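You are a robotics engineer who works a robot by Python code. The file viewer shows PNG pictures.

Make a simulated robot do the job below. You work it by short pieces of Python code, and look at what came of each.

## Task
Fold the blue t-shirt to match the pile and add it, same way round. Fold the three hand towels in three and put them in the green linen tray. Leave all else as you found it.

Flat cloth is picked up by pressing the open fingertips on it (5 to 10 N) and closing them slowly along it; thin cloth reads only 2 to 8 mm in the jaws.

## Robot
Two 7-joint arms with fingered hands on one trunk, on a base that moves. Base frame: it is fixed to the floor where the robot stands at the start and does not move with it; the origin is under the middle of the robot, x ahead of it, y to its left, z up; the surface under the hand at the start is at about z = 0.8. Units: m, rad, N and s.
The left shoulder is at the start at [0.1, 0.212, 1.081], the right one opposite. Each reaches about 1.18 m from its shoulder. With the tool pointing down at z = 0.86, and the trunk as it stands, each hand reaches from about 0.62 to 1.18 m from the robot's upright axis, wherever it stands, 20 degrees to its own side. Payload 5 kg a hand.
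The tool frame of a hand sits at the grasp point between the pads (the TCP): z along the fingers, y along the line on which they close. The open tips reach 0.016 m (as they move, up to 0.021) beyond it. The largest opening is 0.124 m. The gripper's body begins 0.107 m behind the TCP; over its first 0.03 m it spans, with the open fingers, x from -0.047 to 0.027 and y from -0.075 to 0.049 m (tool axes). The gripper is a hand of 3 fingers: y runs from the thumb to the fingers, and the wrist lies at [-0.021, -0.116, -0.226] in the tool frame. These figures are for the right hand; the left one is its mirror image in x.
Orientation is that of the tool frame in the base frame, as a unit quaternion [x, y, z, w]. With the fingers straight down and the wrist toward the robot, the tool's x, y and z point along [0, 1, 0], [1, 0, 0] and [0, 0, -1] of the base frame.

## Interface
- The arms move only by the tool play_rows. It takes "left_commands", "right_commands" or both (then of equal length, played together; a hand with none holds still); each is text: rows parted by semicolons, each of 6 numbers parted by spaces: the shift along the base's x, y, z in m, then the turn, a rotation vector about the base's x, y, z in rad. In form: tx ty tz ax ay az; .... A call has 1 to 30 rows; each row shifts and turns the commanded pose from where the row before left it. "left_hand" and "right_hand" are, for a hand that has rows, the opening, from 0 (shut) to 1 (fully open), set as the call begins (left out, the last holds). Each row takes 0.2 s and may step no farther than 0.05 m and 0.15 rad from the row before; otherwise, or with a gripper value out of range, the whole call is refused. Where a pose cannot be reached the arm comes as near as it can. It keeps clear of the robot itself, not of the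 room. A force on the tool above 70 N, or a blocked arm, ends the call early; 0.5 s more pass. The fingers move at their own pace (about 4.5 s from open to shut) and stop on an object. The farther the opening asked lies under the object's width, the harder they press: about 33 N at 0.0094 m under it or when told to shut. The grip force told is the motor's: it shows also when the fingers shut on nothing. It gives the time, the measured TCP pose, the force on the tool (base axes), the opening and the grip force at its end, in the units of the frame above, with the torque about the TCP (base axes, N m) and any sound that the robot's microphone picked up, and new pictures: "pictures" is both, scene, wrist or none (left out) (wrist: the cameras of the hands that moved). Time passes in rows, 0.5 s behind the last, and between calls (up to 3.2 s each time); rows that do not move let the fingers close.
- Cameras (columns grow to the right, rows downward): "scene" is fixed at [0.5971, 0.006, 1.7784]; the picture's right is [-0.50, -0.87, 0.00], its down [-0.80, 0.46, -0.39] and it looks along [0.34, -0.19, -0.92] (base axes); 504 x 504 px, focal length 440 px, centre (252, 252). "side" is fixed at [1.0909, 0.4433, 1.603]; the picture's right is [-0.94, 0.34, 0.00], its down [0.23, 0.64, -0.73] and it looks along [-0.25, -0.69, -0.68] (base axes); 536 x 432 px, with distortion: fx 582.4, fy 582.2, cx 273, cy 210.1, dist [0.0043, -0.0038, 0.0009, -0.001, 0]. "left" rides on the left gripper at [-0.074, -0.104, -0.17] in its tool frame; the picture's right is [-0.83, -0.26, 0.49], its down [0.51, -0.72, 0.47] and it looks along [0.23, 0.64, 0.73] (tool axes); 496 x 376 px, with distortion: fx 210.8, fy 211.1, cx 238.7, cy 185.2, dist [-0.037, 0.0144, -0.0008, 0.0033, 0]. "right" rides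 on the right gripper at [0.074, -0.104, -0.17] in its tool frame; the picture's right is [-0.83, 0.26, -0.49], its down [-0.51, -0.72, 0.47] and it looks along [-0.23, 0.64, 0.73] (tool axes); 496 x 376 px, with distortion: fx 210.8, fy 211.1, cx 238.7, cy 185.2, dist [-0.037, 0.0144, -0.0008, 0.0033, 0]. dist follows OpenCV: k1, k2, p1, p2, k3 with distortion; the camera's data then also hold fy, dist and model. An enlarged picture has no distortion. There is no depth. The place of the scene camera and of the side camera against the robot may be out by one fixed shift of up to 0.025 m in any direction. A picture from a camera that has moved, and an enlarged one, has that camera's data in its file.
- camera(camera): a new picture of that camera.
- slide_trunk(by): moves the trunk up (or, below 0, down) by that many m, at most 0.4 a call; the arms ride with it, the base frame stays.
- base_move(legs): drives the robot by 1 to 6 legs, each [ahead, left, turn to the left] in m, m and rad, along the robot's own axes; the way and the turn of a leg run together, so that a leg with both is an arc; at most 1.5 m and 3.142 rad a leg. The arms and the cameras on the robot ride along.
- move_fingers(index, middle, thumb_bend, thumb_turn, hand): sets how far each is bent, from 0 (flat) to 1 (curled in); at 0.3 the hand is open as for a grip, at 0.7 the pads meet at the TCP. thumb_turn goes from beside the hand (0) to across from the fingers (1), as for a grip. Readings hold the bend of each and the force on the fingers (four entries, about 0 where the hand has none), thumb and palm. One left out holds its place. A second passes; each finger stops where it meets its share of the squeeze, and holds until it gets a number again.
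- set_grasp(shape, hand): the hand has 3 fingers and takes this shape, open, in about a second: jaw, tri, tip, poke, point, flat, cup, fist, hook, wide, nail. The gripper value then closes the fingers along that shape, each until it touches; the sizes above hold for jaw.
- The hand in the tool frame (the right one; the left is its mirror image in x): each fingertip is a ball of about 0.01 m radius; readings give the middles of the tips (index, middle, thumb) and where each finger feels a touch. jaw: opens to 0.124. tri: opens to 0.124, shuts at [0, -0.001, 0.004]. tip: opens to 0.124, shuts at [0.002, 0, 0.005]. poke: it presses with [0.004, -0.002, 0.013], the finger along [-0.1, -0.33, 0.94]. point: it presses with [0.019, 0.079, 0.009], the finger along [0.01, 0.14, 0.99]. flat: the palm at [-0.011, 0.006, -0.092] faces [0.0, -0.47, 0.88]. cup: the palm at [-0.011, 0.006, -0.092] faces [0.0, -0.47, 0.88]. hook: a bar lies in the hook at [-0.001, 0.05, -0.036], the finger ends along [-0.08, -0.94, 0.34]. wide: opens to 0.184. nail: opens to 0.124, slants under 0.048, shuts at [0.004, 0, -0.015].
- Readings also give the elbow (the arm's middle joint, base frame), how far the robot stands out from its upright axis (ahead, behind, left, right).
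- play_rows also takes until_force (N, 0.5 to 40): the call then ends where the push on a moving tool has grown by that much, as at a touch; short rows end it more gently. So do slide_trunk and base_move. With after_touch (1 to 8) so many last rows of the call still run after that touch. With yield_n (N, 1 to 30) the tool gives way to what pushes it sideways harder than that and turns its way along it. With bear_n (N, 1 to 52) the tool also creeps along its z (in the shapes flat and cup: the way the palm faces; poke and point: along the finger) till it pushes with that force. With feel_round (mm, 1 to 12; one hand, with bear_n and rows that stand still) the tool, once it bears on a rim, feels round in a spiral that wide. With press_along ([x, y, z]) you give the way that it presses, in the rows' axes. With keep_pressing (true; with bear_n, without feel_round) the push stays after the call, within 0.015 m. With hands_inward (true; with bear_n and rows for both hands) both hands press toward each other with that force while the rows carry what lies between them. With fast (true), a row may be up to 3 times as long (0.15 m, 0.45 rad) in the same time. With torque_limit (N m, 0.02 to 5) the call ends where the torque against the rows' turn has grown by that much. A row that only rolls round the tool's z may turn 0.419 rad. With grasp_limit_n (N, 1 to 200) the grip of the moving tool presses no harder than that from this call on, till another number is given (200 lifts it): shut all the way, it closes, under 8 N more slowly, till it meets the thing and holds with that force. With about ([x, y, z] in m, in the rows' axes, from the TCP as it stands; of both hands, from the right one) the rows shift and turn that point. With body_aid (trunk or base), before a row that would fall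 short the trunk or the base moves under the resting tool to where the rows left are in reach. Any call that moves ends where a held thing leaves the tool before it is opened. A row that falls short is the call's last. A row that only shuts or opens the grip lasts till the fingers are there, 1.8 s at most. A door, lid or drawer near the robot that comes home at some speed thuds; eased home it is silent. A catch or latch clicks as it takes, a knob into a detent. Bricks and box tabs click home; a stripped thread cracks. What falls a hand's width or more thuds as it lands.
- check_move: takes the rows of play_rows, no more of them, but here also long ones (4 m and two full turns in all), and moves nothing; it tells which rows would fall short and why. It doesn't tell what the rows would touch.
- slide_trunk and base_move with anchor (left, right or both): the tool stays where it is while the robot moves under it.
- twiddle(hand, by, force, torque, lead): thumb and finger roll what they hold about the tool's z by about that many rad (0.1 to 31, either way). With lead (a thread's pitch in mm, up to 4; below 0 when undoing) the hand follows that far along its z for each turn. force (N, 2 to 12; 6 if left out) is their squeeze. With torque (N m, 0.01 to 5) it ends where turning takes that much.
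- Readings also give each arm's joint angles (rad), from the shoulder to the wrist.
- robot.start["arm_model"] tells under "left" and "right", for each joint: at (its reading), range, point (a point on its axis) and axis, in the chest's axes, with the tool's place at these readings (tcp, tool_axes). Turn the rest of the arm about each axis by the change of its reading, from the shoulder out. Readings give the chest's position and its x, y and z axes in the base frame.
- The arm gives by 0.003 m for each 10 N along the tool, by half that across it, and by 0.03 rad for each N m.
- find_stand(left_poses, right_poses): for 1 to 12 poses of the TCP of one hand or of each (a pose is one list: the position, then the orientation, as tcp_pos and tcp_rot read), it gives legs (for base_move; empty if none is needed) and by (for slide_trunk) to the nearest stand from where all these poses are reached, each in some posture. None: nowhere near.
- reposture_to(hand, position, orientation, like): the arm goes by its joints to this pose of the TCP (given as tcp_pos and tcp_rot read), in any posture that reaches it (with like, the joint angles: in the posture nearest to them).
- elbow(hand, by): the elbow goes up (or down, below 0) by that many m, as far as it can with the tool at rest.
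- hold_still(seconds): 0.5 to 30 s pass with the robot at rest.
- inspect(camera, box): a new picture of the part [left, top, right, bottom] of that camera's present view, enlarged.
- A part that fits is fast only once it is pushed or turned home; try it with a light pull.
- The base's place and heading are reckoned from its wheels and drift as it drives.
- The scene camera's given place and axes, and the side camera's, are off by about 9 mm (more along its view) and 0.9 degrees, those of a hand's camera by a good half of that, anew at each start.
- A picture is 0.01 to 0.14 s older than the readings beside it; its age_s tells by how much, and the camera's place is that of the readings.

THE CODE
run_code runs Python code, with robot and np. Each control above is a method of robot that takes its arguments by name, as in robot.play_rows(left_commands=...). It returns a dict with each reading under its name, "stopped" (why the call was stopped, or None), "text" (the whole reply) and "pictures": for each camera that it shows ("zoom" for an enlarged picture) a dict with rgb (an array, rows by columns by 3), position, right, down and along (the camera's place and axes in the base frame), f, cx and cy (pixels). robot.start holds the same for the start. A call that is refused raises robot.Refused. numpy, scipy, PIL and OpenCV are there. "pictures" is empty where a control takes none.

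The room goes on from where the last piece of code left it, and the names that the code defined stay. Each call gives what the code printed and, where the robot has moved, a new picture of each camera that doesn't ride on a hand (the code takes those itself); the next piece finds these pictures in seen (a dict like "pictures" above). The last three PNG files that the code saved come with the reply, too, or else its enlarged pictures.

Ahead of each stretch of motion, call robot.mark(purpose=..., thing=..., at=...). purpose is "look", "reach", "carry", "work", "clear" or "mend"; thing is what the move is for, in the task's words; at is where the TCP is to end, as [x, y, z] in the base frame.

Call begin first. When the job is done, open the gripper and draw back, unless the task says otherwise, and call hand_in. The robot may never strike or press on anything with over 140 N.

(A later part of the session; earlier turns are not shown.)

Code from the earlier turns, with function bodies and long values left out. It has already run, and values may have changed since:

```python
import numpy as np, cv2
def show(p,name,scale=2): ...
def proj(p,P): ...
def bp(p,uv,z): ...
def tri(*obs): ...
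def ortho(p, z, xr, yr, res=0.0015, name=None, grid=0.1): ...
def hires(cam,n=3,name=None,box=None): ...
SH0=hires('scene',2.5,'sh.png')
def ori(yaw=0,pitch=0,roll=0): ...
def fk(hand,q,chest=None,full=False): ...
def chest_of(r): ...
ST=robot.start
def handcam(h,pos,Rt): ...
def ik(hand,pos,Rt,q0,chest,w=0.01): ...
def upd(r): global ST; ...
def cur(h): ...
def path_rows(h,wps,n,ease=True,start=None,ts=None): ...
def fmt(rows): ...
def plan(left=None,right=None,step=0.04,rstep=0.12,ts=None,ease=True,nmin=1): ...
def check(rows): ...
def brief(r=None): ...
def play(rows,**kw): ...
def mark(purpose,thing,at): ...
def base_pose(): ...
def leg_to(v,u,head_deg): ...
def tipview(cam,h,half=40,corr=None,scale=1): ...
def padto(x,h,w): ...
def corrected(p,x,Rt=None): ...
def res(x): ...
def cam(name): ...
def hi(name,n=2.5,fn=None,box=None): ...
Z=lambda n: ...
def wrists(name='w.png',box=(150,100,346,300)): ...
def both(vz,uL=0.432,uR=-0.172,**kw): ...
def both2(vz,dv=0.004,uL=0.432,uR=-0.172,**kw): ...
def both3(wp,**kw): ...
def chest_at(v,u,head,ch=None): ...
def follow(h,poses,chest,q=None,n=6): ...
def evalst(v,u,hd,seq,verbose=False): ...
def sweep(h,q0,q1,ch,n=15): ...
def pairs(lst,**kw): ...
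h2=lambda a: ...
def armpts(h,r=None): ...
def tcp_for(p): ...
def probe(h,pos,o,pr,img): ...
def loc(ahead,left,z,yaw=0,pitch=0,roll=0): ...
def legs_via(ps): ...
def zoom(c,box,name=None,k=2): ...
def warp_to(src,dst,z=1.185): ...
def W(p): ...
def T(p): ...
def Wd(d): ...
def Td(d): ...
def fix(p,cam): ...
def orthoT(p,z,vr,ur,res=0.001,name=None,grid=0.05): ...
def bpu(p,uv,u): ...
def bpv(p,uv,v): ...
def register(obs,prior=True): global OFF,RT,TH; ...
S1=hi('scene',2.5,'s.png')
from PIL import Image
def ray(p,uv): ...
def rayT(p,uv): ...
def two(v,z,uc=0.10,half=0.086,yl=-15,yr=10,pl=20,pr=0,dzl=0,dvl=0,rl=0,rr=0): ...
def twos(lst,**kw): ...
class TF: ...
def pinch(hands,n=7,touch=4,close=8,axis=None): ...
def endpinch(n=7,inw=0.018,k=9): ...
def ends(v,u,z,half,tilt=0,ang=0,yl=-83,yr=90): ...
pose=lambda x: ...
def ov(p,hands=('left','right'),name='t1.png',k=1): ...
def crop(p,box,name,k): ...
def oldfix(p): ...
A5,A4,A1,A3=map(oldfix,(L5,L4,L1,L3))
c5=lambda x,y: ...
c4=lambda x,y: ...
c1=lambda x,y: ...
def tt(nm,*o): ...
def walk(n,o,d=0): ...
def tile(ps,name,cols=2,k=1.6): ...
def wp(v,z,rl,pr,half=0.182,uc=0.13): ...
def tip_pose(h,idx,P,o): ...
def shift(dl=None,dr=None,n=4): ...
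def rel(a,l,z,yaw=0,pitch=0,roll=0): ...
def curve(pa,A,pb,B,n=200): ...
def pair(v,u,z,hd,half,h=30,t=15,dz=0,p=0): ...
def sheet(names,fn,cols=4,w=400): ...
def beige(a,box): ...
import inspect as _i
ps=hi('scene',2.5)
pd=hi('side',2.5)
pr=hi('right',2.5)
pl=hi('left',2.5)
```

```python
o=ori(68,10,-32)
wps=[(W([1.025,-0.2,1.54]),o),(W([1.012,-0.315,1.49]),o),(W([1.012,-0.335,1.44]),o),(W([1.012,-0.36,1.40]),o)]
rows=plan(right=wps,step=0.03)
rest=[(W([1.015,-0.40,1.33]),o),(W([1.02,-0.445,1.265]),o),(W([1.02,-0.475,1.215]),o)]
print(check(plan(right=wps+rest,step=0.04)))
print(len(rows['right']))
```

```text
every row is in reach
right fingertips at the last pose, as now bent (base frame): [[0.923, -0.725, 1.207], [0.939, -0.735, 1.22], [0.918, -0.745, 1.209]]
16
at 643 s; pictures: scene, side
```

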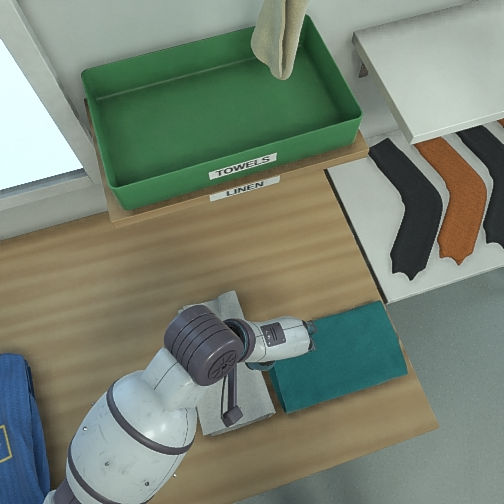

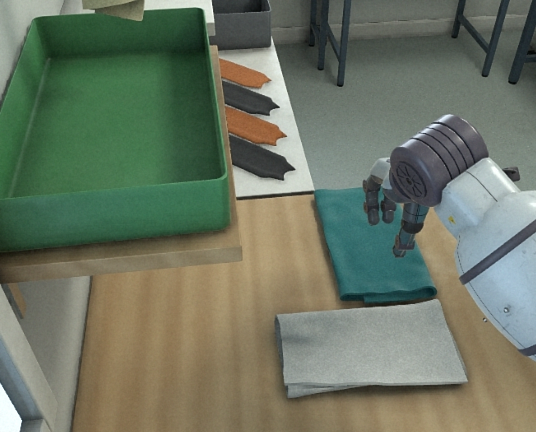

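```python
mark('mend','beige cloth back onto the TO FOLD shelf',W([1.02,-0.475,1.215]))
rows=plan(right=wps,step=0.025)
play(rows); brief()
ps=hi('scene',2.5); show(ps,'t1.png',1)
pr=hi('right',2.5); show(pr,'t2.png',1)
```

```text
t 646.9 stopped: None
  left T [0.7095 0.0547 0.9603] yaw,roll,-pitch [-86.7   0.1   0.2] F [-0.3, 0.3, 0.5] w 0.0502 g 0.1 elbowT [0.48 0.51 1.03]
  right T [ 1.0129 -0.3591  1.3991] yaw,roll,-pitch [ 68.1 -31.8 -10.1] F [-0.5, 0.2, 0.3] w 0.0 g 33.0 elbowT [ 0.5  -0.59  1.38]
at 647 s; pictures: scene, side, t1.png, t2.png
```

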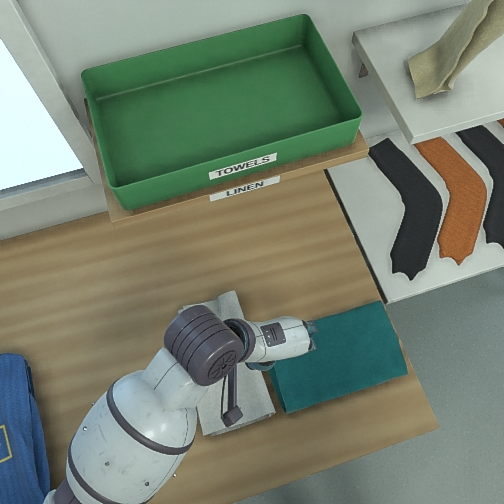

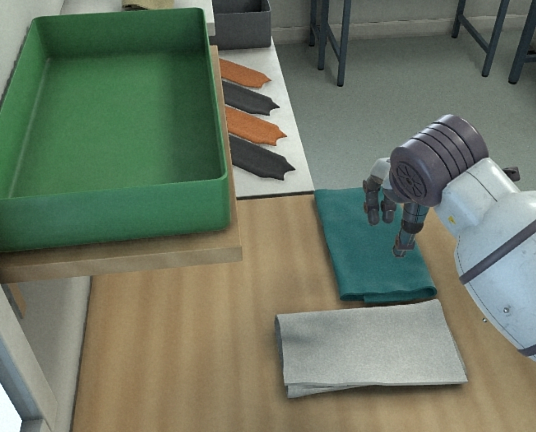

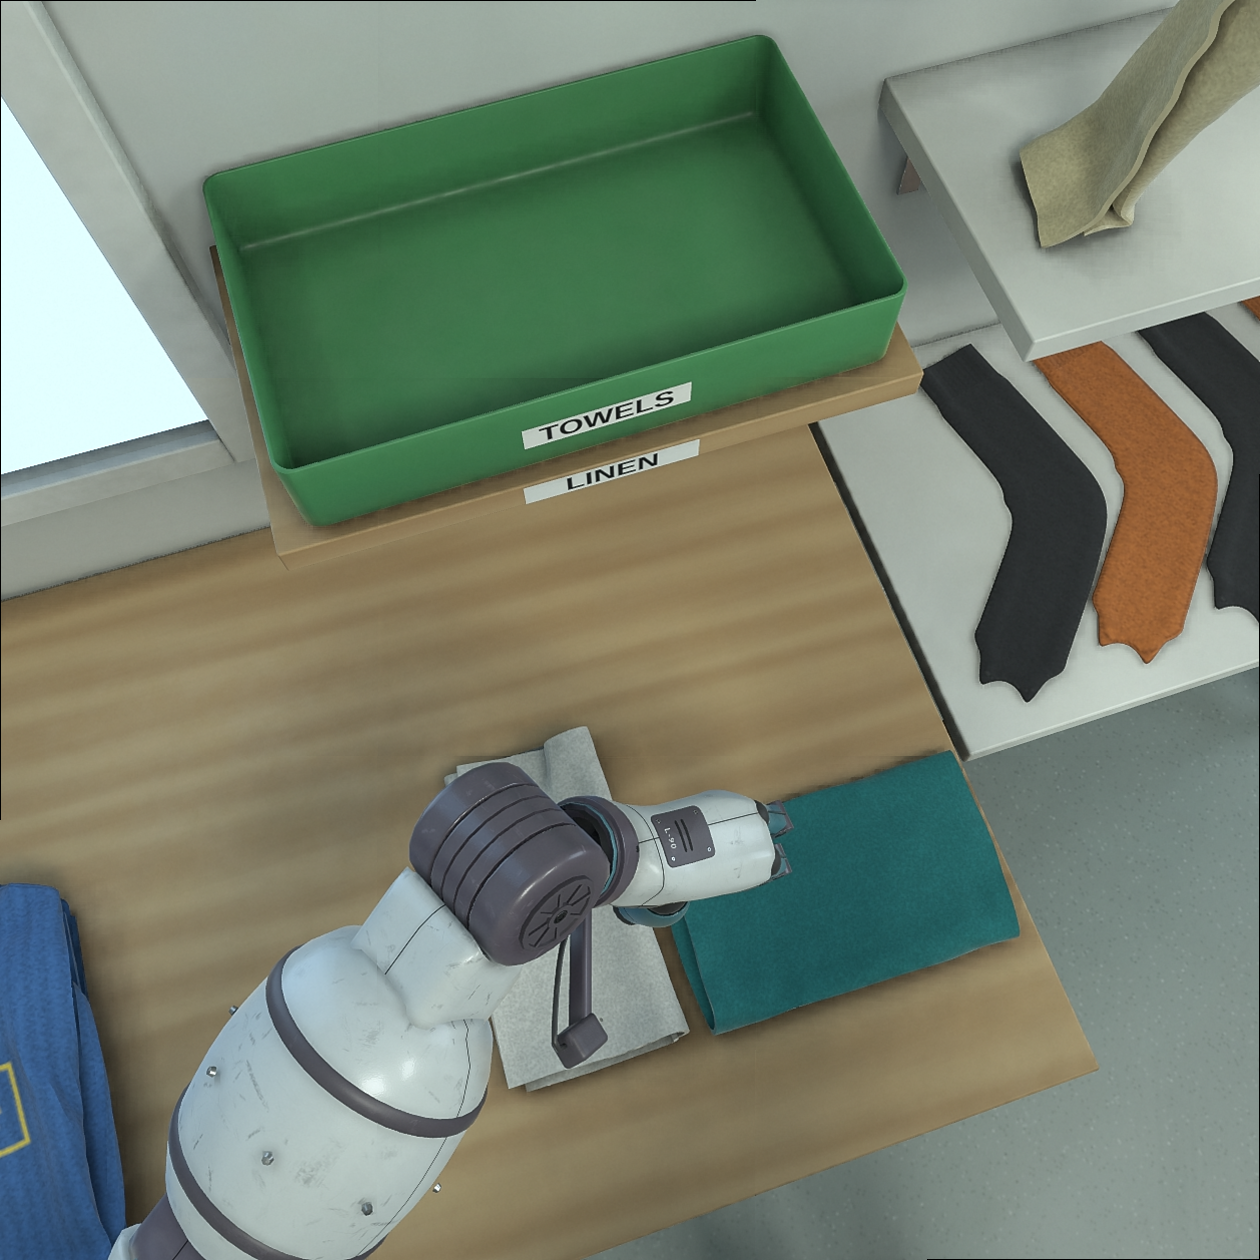

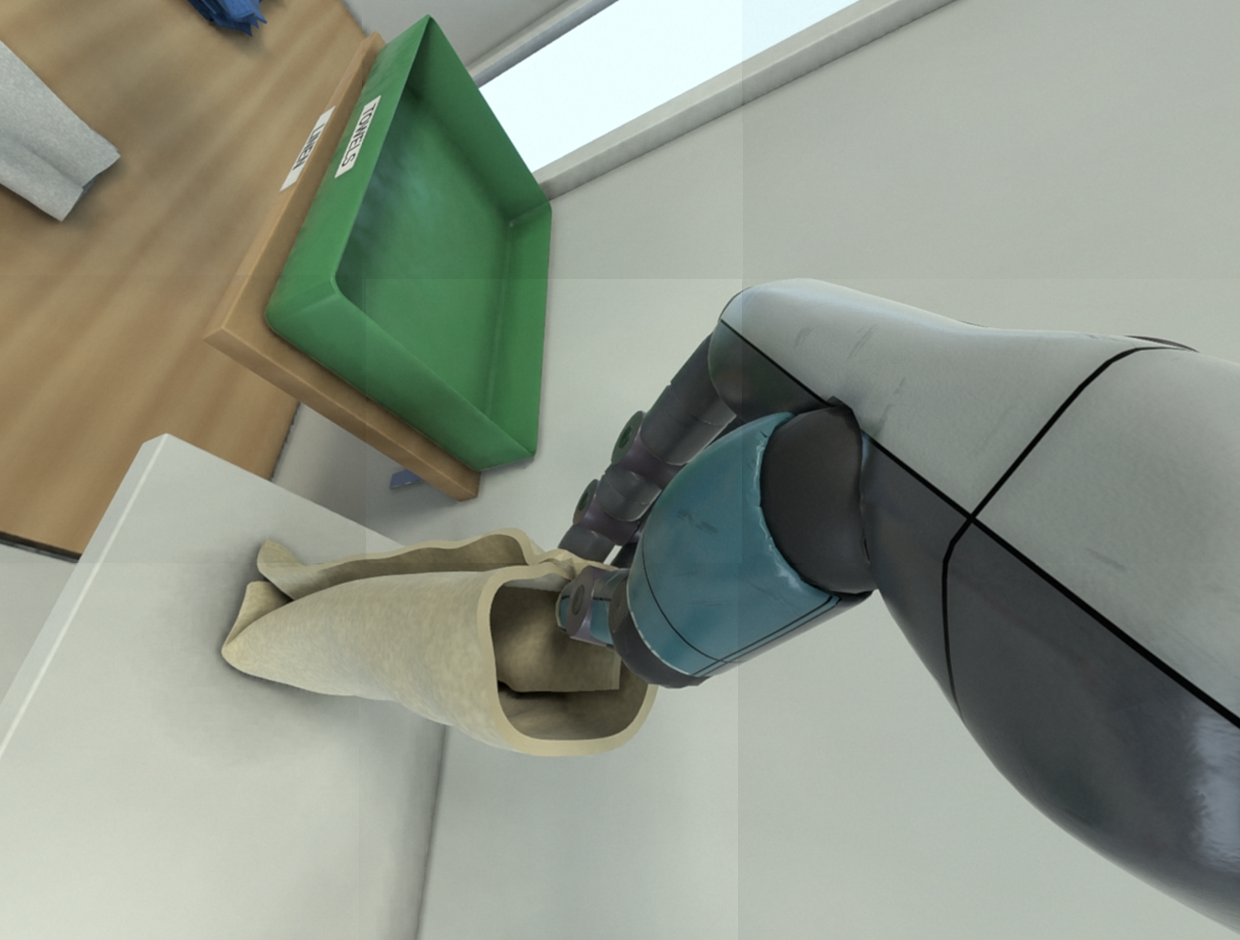

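```python
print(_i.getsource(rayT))
for uv in [(1020,152),(1042,247),(1085,235),(1132,224)]:
    print(uv,rayT(ps,uv,1.172))
print('orig')
for uv in [(1068,287),(1080,118),(1185,62),(1200,310)]:
    print(uv,rayT(SH0,uv,1.175))
```

```text
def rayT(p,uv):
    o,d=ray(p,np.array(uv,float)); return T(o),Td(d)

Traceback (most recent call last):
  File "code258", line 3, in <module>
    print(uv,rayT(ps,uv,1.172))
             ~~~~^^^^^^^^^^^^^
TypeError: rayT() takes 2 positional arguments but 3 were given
at 647 s; pictures: none, as the robot has not moved
```

```python
def hitT(p,uv,z):
    o,d=rayT(p,uv); return (o+d*(z-o[2])/d[2]).round(4)
for uv in [(1020,152),(1042,247),(1085,235),(1132,224)]:
    print(uv,hitT(ps,uv,1.172))
print('orig')
for uv in [(1068,287),(1080,118),(1185,62),(1200,310)]:
    print(uv,hitT(SH0,uv,1.175))
print(hitT(ps,(1028,345),1.167),hitT(SH0,(1028,345),1.167))
```

```text
(1020, 152) [ 1.0925 -0.3227  1.172 ]
(1042, 247) [ 1.0089 -0.2983  1.172 ]
(1085, 235) [ 1.0088 -0.3312  1.172 ]
(1132, 224) [ 1.007  -0.3666  1.172 ]
orig
(1068, 287) [ 0.9287 -0.2631  1.175 ]
(1080, 118) [ 1.071  -0.3342  1.175 ]
(1185, 62) [ 1.1039 -0.4345  1.175 ]
(1200, 310) [ 0.888  -0.3419  1.175 ]
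[ 0.9405 -0.2556  1.167 ] [ 0.8956 -0.2229  1.167 ]
at 647 s; pictures: none, as the robot has not moved
```

```python
for uv in [(1068,287),(1080,118),(1185,62),(1200,310)]:
    print(uv,hitT(ps,uv,1.175))
```

```text
(1068, 287) [ 0.9702 -0.2972  1.175 ]
(1080, 118) [ 1.1055 -0.3762  1.175 ]
(1185, 62) [ 1.1307 -0.4762  1.175 ]
(1200, 310) [ 0.9246 -0.3714  1.175 ]
at 647 s; pictures: none, as the robot has not moved
```

```python
o=ori(68,10,-32)
rest=[(W([1.011,-0.385,1.33]),o),(W([1.011,-0.43,1.265]),o),(W([1.014,-0.478,1.218]),o)]
rows=plan(right=rest,step=0.022)
play(rows); brief()
ps=hi('scene',2.5); show(ps,'t1.png',1)
pr=hi('right',2.5); show(pr,'t2.png',1)
```

```text
t 650.3 stopped: None
  left T [0.7094 0.0545 0.9604] yaw,roll,-pitch [-86.7   0.2   0.3] F [-0.5, -0.1, 0.5] w 0.0502 g 0.1 elbowT [0.48 0.51 1.03]
  right T [ 1.0137 -0.4787  1.218 ] yaw,roll,-pitch [ 68.1 -32.2  -9.8] F [-0.3, 0.3, 0.7] w 0.0 g 32.4 elbowT [ 0.45 -0.64  1.3 ]
at 651 s; pictures: scene, side, t1.png, t2.png
```

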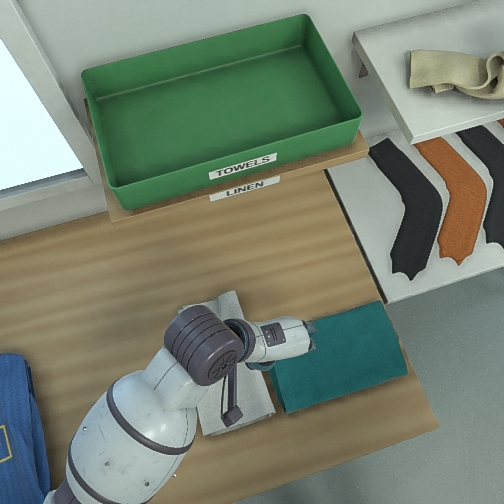

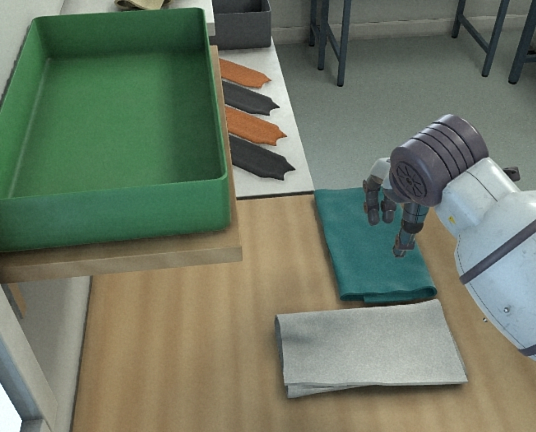

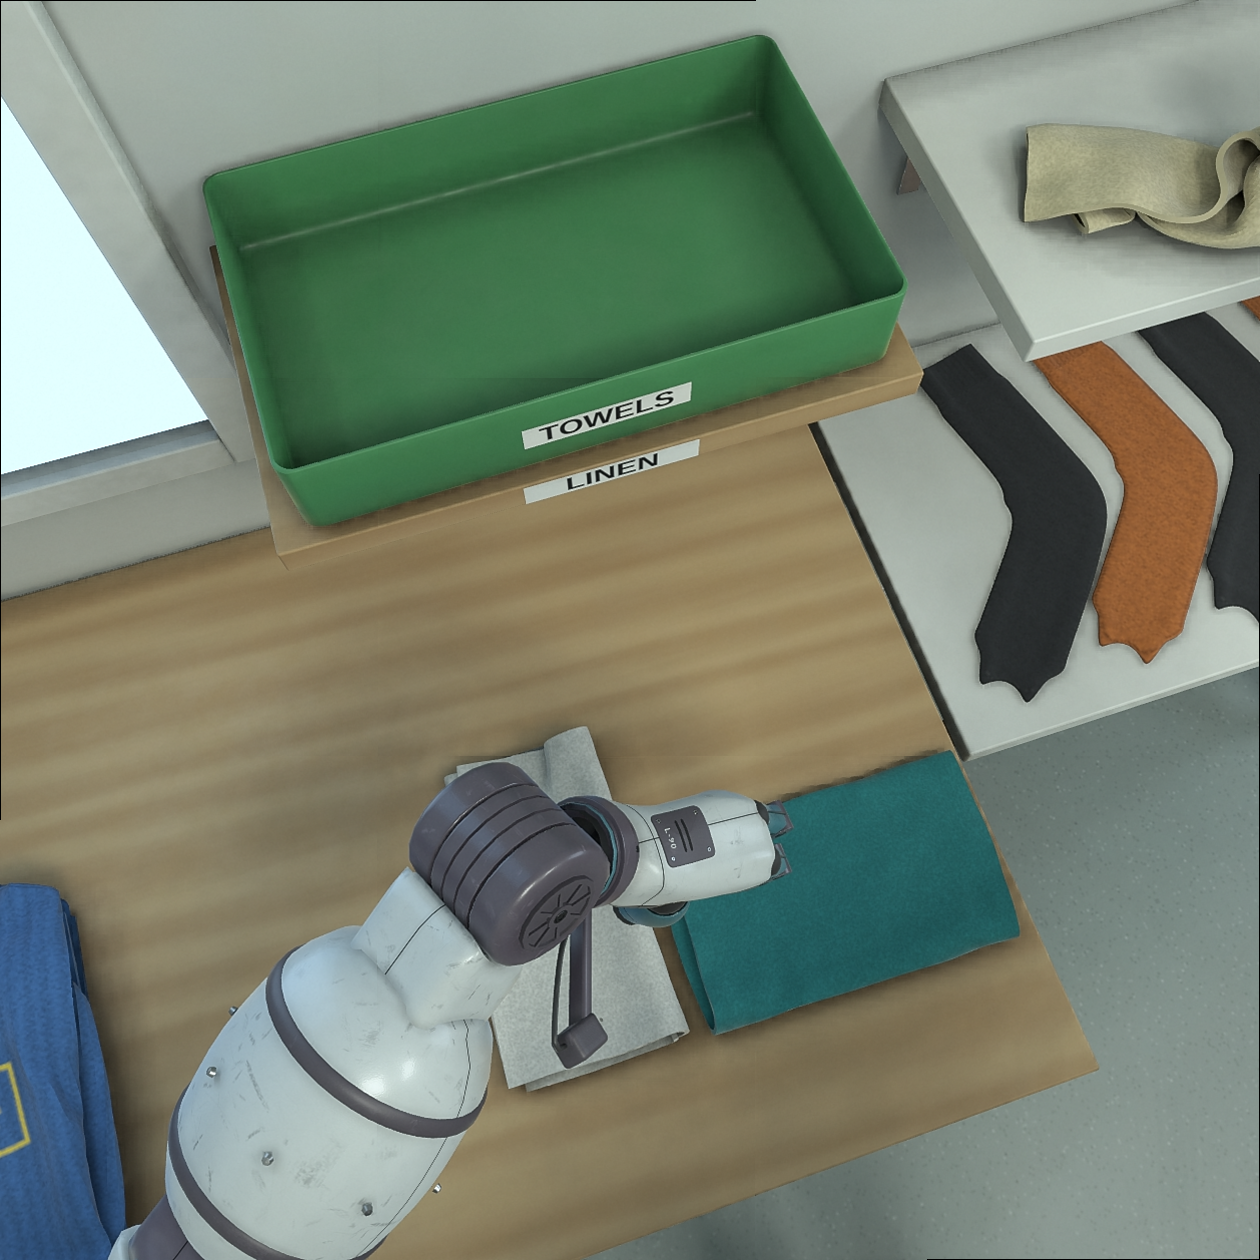

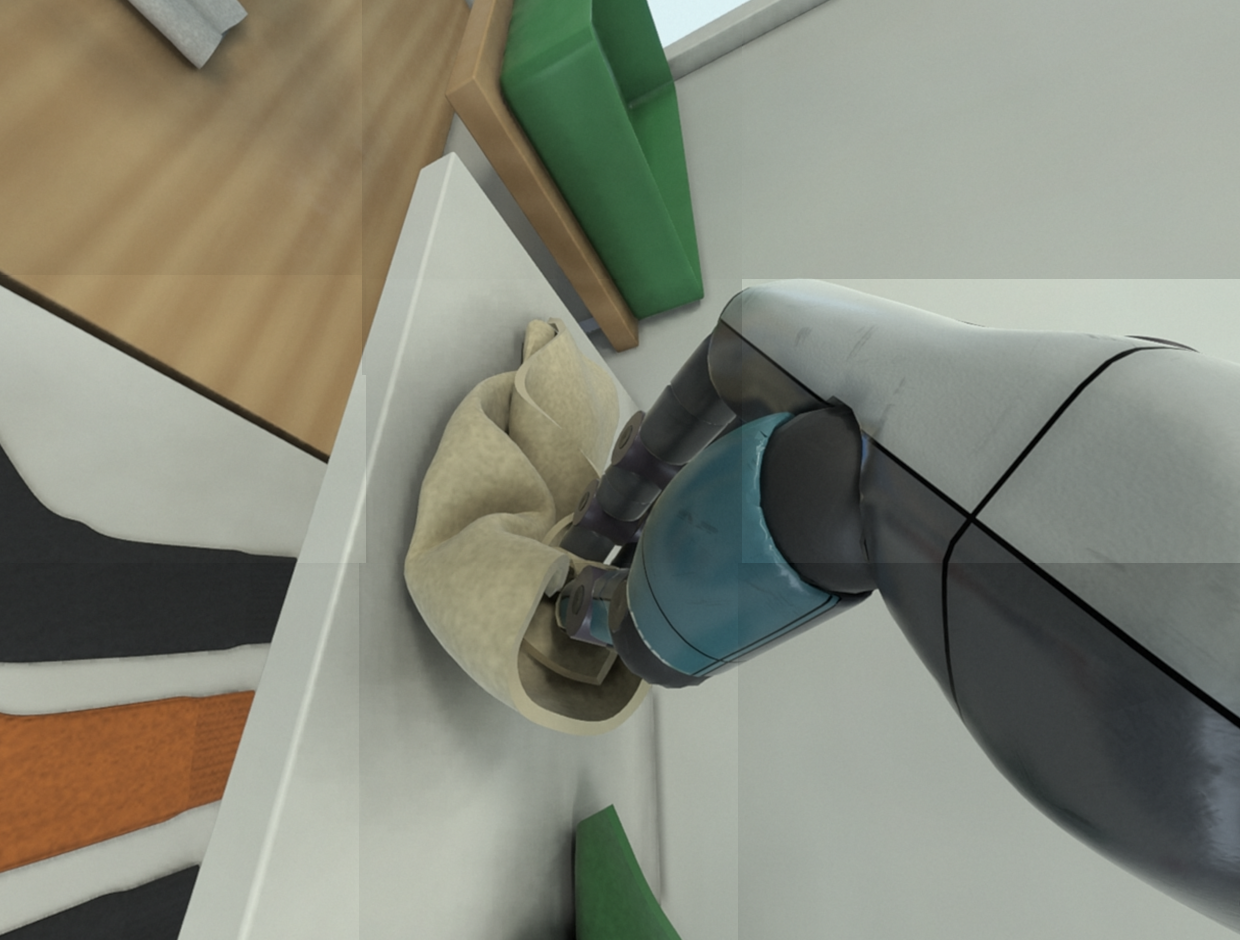

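```python
for uv in [(1028,127),(1025,220),(1085,232),(1130,127),(1215,135),(1200,247),(1258,245)]:
    print(uv,hitT(ps,uv,1.18))
for uv in [(410,570),(420,490),(470,390),(520,710),(580,735),(640,700),(612,805),(530,320)]:
    print('r',uv,hitT(pr,uv,1.185))
```

```text
(1028, 127) [ 1.1055 -0.3326  1.18  ]
(1025, 220) [ 1.0284 -0.2922  1.18  ]
(1085, 232) [ 1.0055 -0.3262  1.18  ]
(1130, 127) [ 1.0817 -0.4017  1.18  ]
(1215, 135) [ 1.0551 -0.4552  1.18  ]
(1200, 247) [ 0.9686 -0.3938  1.18  ]
(1258, 245) [ 0.9574 -0.4318  1.18  ]
r (410, 570) [ 0.9484 -0.4921  1.185 ]
r (420, 490) [ 0.9462 -0.4656  1.185 ]
r (470, 390) [ 0.9616 -0.4133  1.185 ]
r (520, 710) [ 1.0127 -0.5256  1.185 ]
r (580, 735) [ 1.0591 -0.5315  1.185 ]
r (640, 700) [ 1.1273 -0.5109  1.185 ]
r (612, 805) [ 1.0905 -0.5579  1.185 ]
r (530, 320) [ 0.9965 -0.3427  1.185 ]
at 651 s; pictures: none, as the robot has not moved
```

```python
o=ori(68,10,-32)
play(plan(right=[(W([1.045,-0.476,1.215]),o)],step=0.012))
mark('clear','beige cloth',W([0.98,-0.50,1.31]))
play({'right':Z(5)},right_hand=0.25)
brief()
pr=hi('right',2.5); show(pr,'t2.png',1)
```

```text
t 653.3 stopped: None
  left T [0.7095 0.0546 0.9603] yaw,roll,-pitch [-86.7   0.1   0.2] F [-1.2, 0.1, 0.2] w 0.0502 g 0.0 elbowT [0.48 0.51 1.03]
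  right T [ 1.0451 -0.4758  1.2151] yaw,roll,-pitch [ 67.8 -32.1 -10.3] F [-0.6, 0.1, 0.6] w 0.0319 g 0.2 elbowT [ 0.47 -0.62  1.3 ]
at 653 s; pictures: scene, side, t2.png
```

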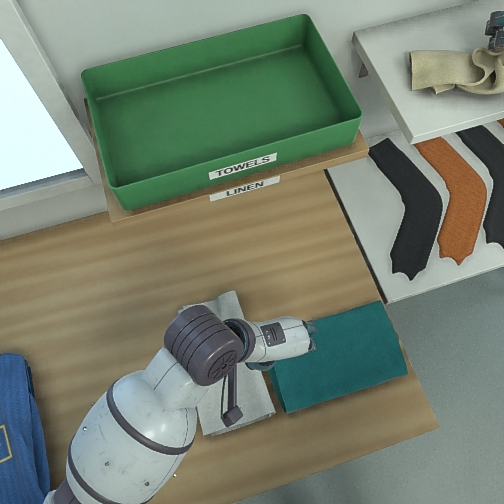

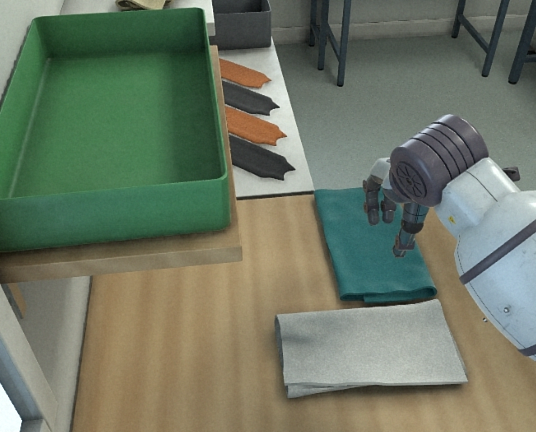

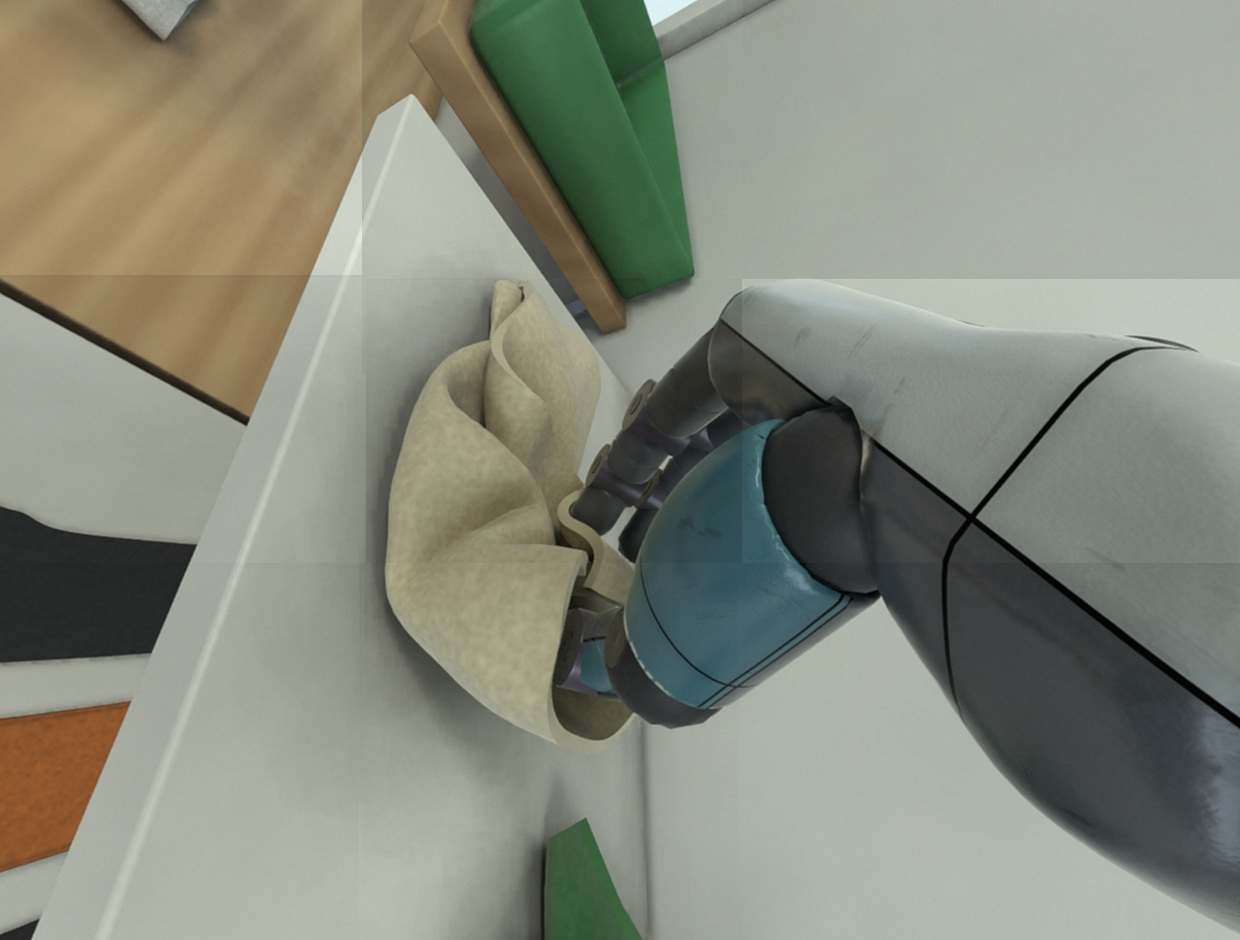

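```python
o=ori(68,10,-32)
mark('clear','beige cloth',W([0.96,-0.46,1.34]))
play(plan(right=[(W([1.05,-0.484,1.25]),o),(W([1.04,-0.485,1.295]),o),(W([0.96,-0.46,1.34]),ori(75,5,-20))],step=0.02),right_hand=0.4)
brief()
ps=hi('scene',2.5); show(ps,'t1.png',1)
pr=hi('right',2.5); show(pr,'t2.png',1)
```

```text
t 656.6 stopped: None
  left T [0.7095 0.0547 0.9601] yaw,roll,-pitch [-86.7   0.1   0.2] F [-0.2, 0.2, -0.1] w 0.0502 g 0.2 elbowT [0.48 0.51 1.03]
  right T [ 0.9603 -0.4601  1.3405] yaw,roll,-pitch [ 75.1 -19.9  -4.7] F [-0.2, 0.3, 0.3] w 0.049 g 0.1 elbowT [ 0.48 -0.61  1.36]
at 657 s; pictures: scene, side, t1.png, t2.png
```

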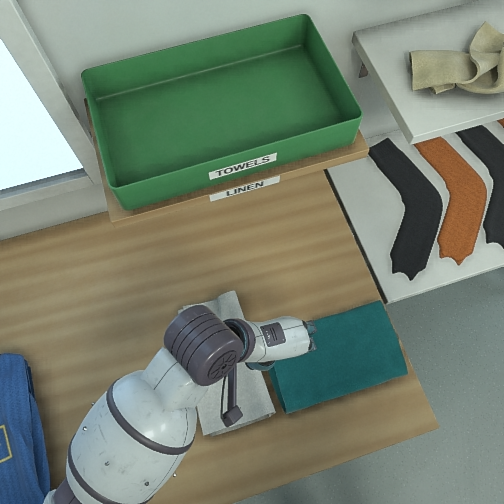

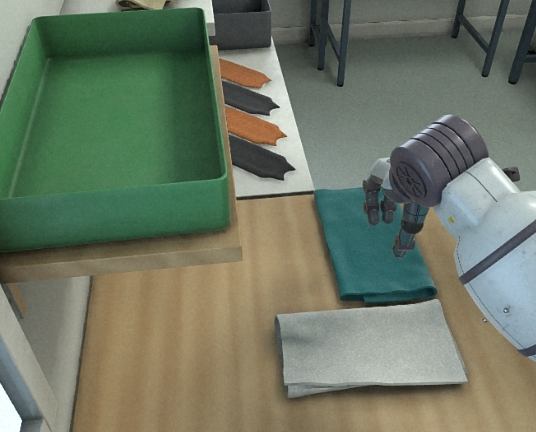

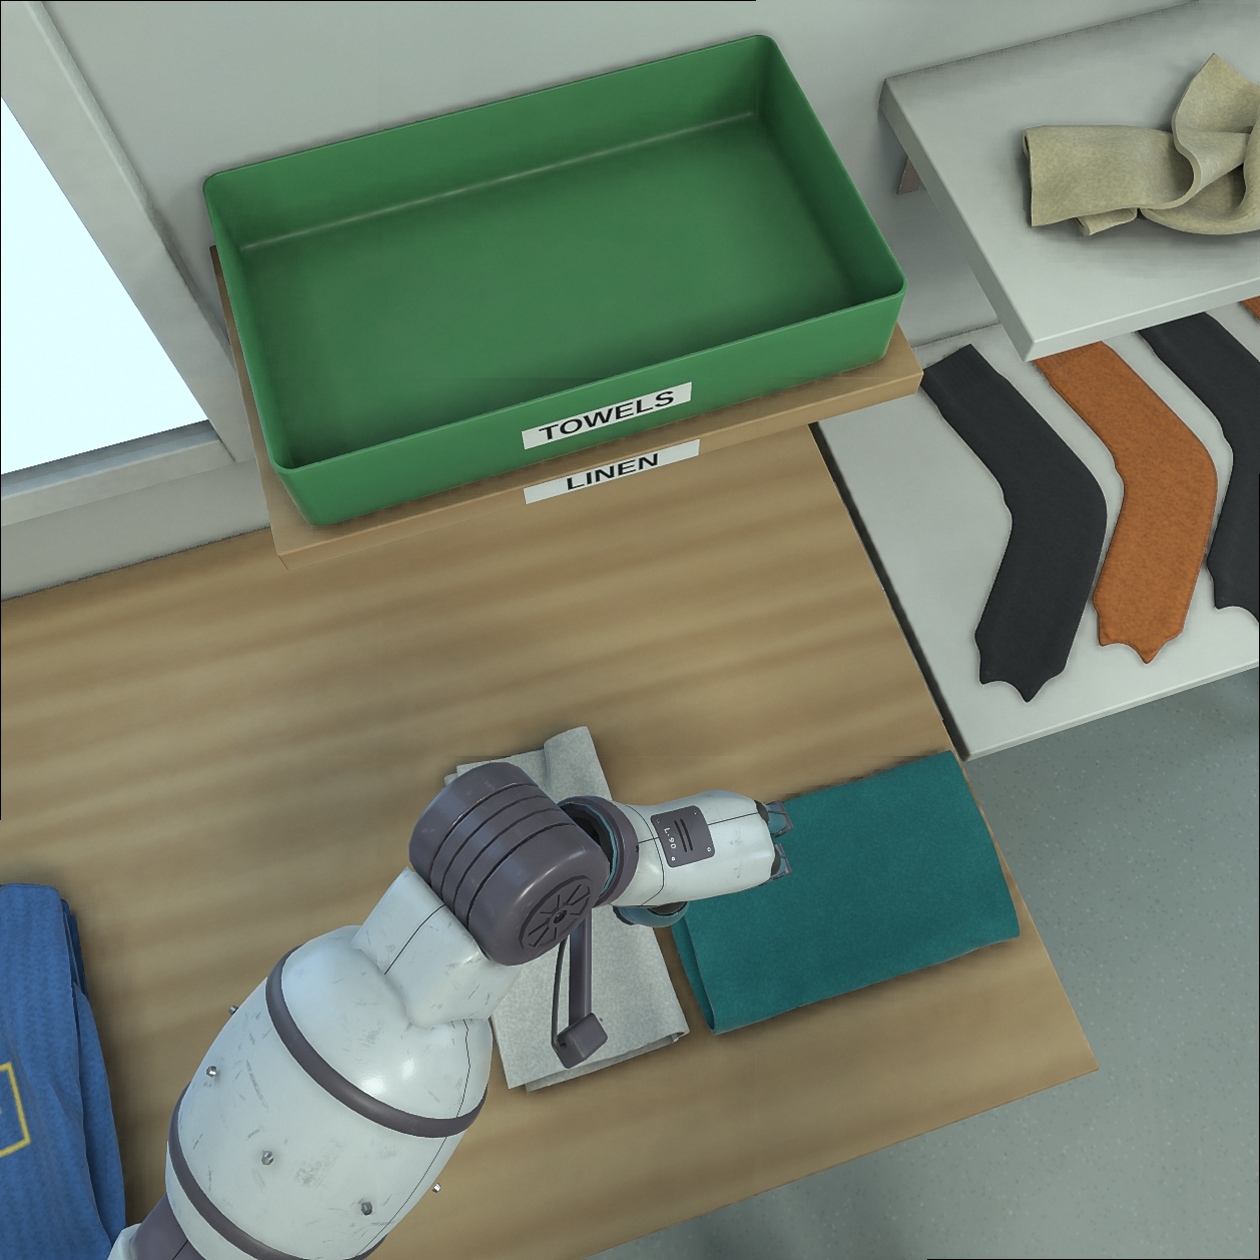

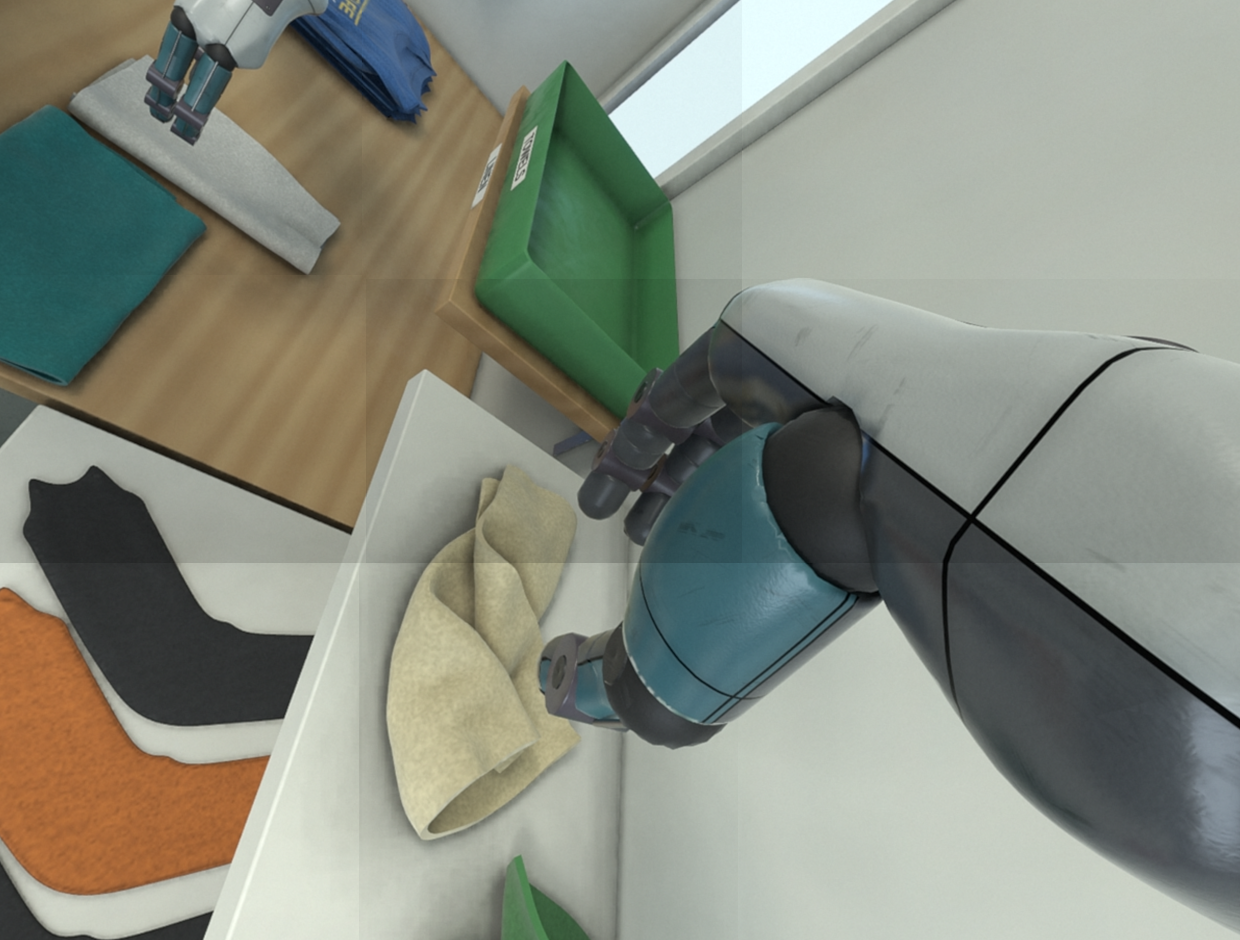

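```python
a=orthoT(pr,1.18,(0.9,1.22),(-0.62,-0.24),0.0006,'t1.png')
pts=[(483,478),(510,468),(572,510),(570,550),(540,625),(578,742),(480,820),(428,838),(395,760),(388,700),(400,630),(430,565),(476,528)]
P=np.array([hitT(pr,uv,1.178) for uv in pts]); print(P)
def cen(P):
    x,y=P[:,0],P[:,1]; c=x*np.roll(y,-1)-np.roll(x,-1)*y; A=c.sum()/2
    return np.array([((x+np.roll(x,-1))*c).sum(),((y+np.roll(y,-1))*c).sum()])/(6*A),abs(A)
print(cen(P))
```

```text
[[ 1.0055 -0.3321  1.178 ]
 [ 1.0285 -0.3105  1.178 ]
 [ 1.103  -0.3142  1.178 ]
 [ 1.1051 -0.3518  1.178 ]
 [ 1.0809 -0.422   1.178 ]
 [ 1.1317 -0.4931  1.178 ]
 [ 1.0519 -0.5431  1.178 ]
 [ 1.0186 -0.5523  1.178 ]
 [ 0.9883 -0.5191  1.178 ]
 [ 0.9755 -0.4918  1.178 ]
 [ 0.9716 -0.4548  1.178 ]
 [ 0.9802 -0.4113  1.178 ]
 [ 1.0085 -0.3728  1.178 ]]
(array([ 1.0445, -0.4333]), np.float64(0.025128399999999995))
at 657 s; pictures: t1.png
```

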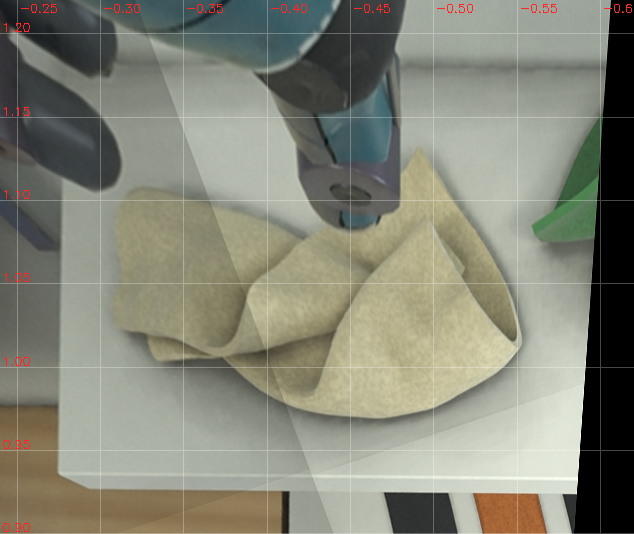

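```python
pd=hi('side',2.5); pl=hi('left',2.5)
for uv in [(718,1032),(1018,936),(950,752),(795,797)]: print('s',uv,hitT(ps,uv,0.812))
for uv in [(787,475),(848,742),(1090,722),(912,755),(1060,750)]: print('d',uv,hitT(pd,uv,0.812))
for uv in [(553,392),(715,307),(885,618),(675,698)]: print('l',uv,hitT(pl,uv,0.812))
a=orthoT(pl,0.812,(0.55,0.85),(-0.26,0.12),0.0006)
b=orthoT(ps,0.812,(0.55,0.85),(-0.26,0.12),0.0006)
c=orthoT(pd,0.812,(0.55,0.85),(-0.26,0.12),0.0006)
Image.fromarray(np.vstack([np.hstack([a,b]),np.hstack([c,c*0])])).save('t1.png')
ov(pl,('left',),'t2.png'); ov(pd,('left',),'t3.png')
```

```text
s (718, 1032) [0.6088 0.0625 0.812 ]
s (1018, 936) [ 0.6003 -0.2046  0.812 ]
s (950, 752) [ 0.766  -0.2182  0.812 ]
s (795, 797) [ 0.7719 -0.0703  0.812 ]
d (787, 475) [ 0.764  -0.2242  0.812 ]
d (848, 742) [0.776  0.0536 0.812 ]
d (1090, 722) [0.6076 0.0586 0.812 ]
d (912, 755) [0.7359 0.0701 0.812 ]
d (1060, 750) [0.636  0.0793 0.812 ]
l (553, 392) [ 0.7646 -0.2223  0.812 ]
l (715, 307) [ 0.6005 -0.2079  0.812 ]
l (885, 618) [0.6103 0.07   0.812 ]
l (675, 698) [0.7344 0.0695 0.812 ]
at 657 s; pictures: t1.png, t2.png, t3.png
```

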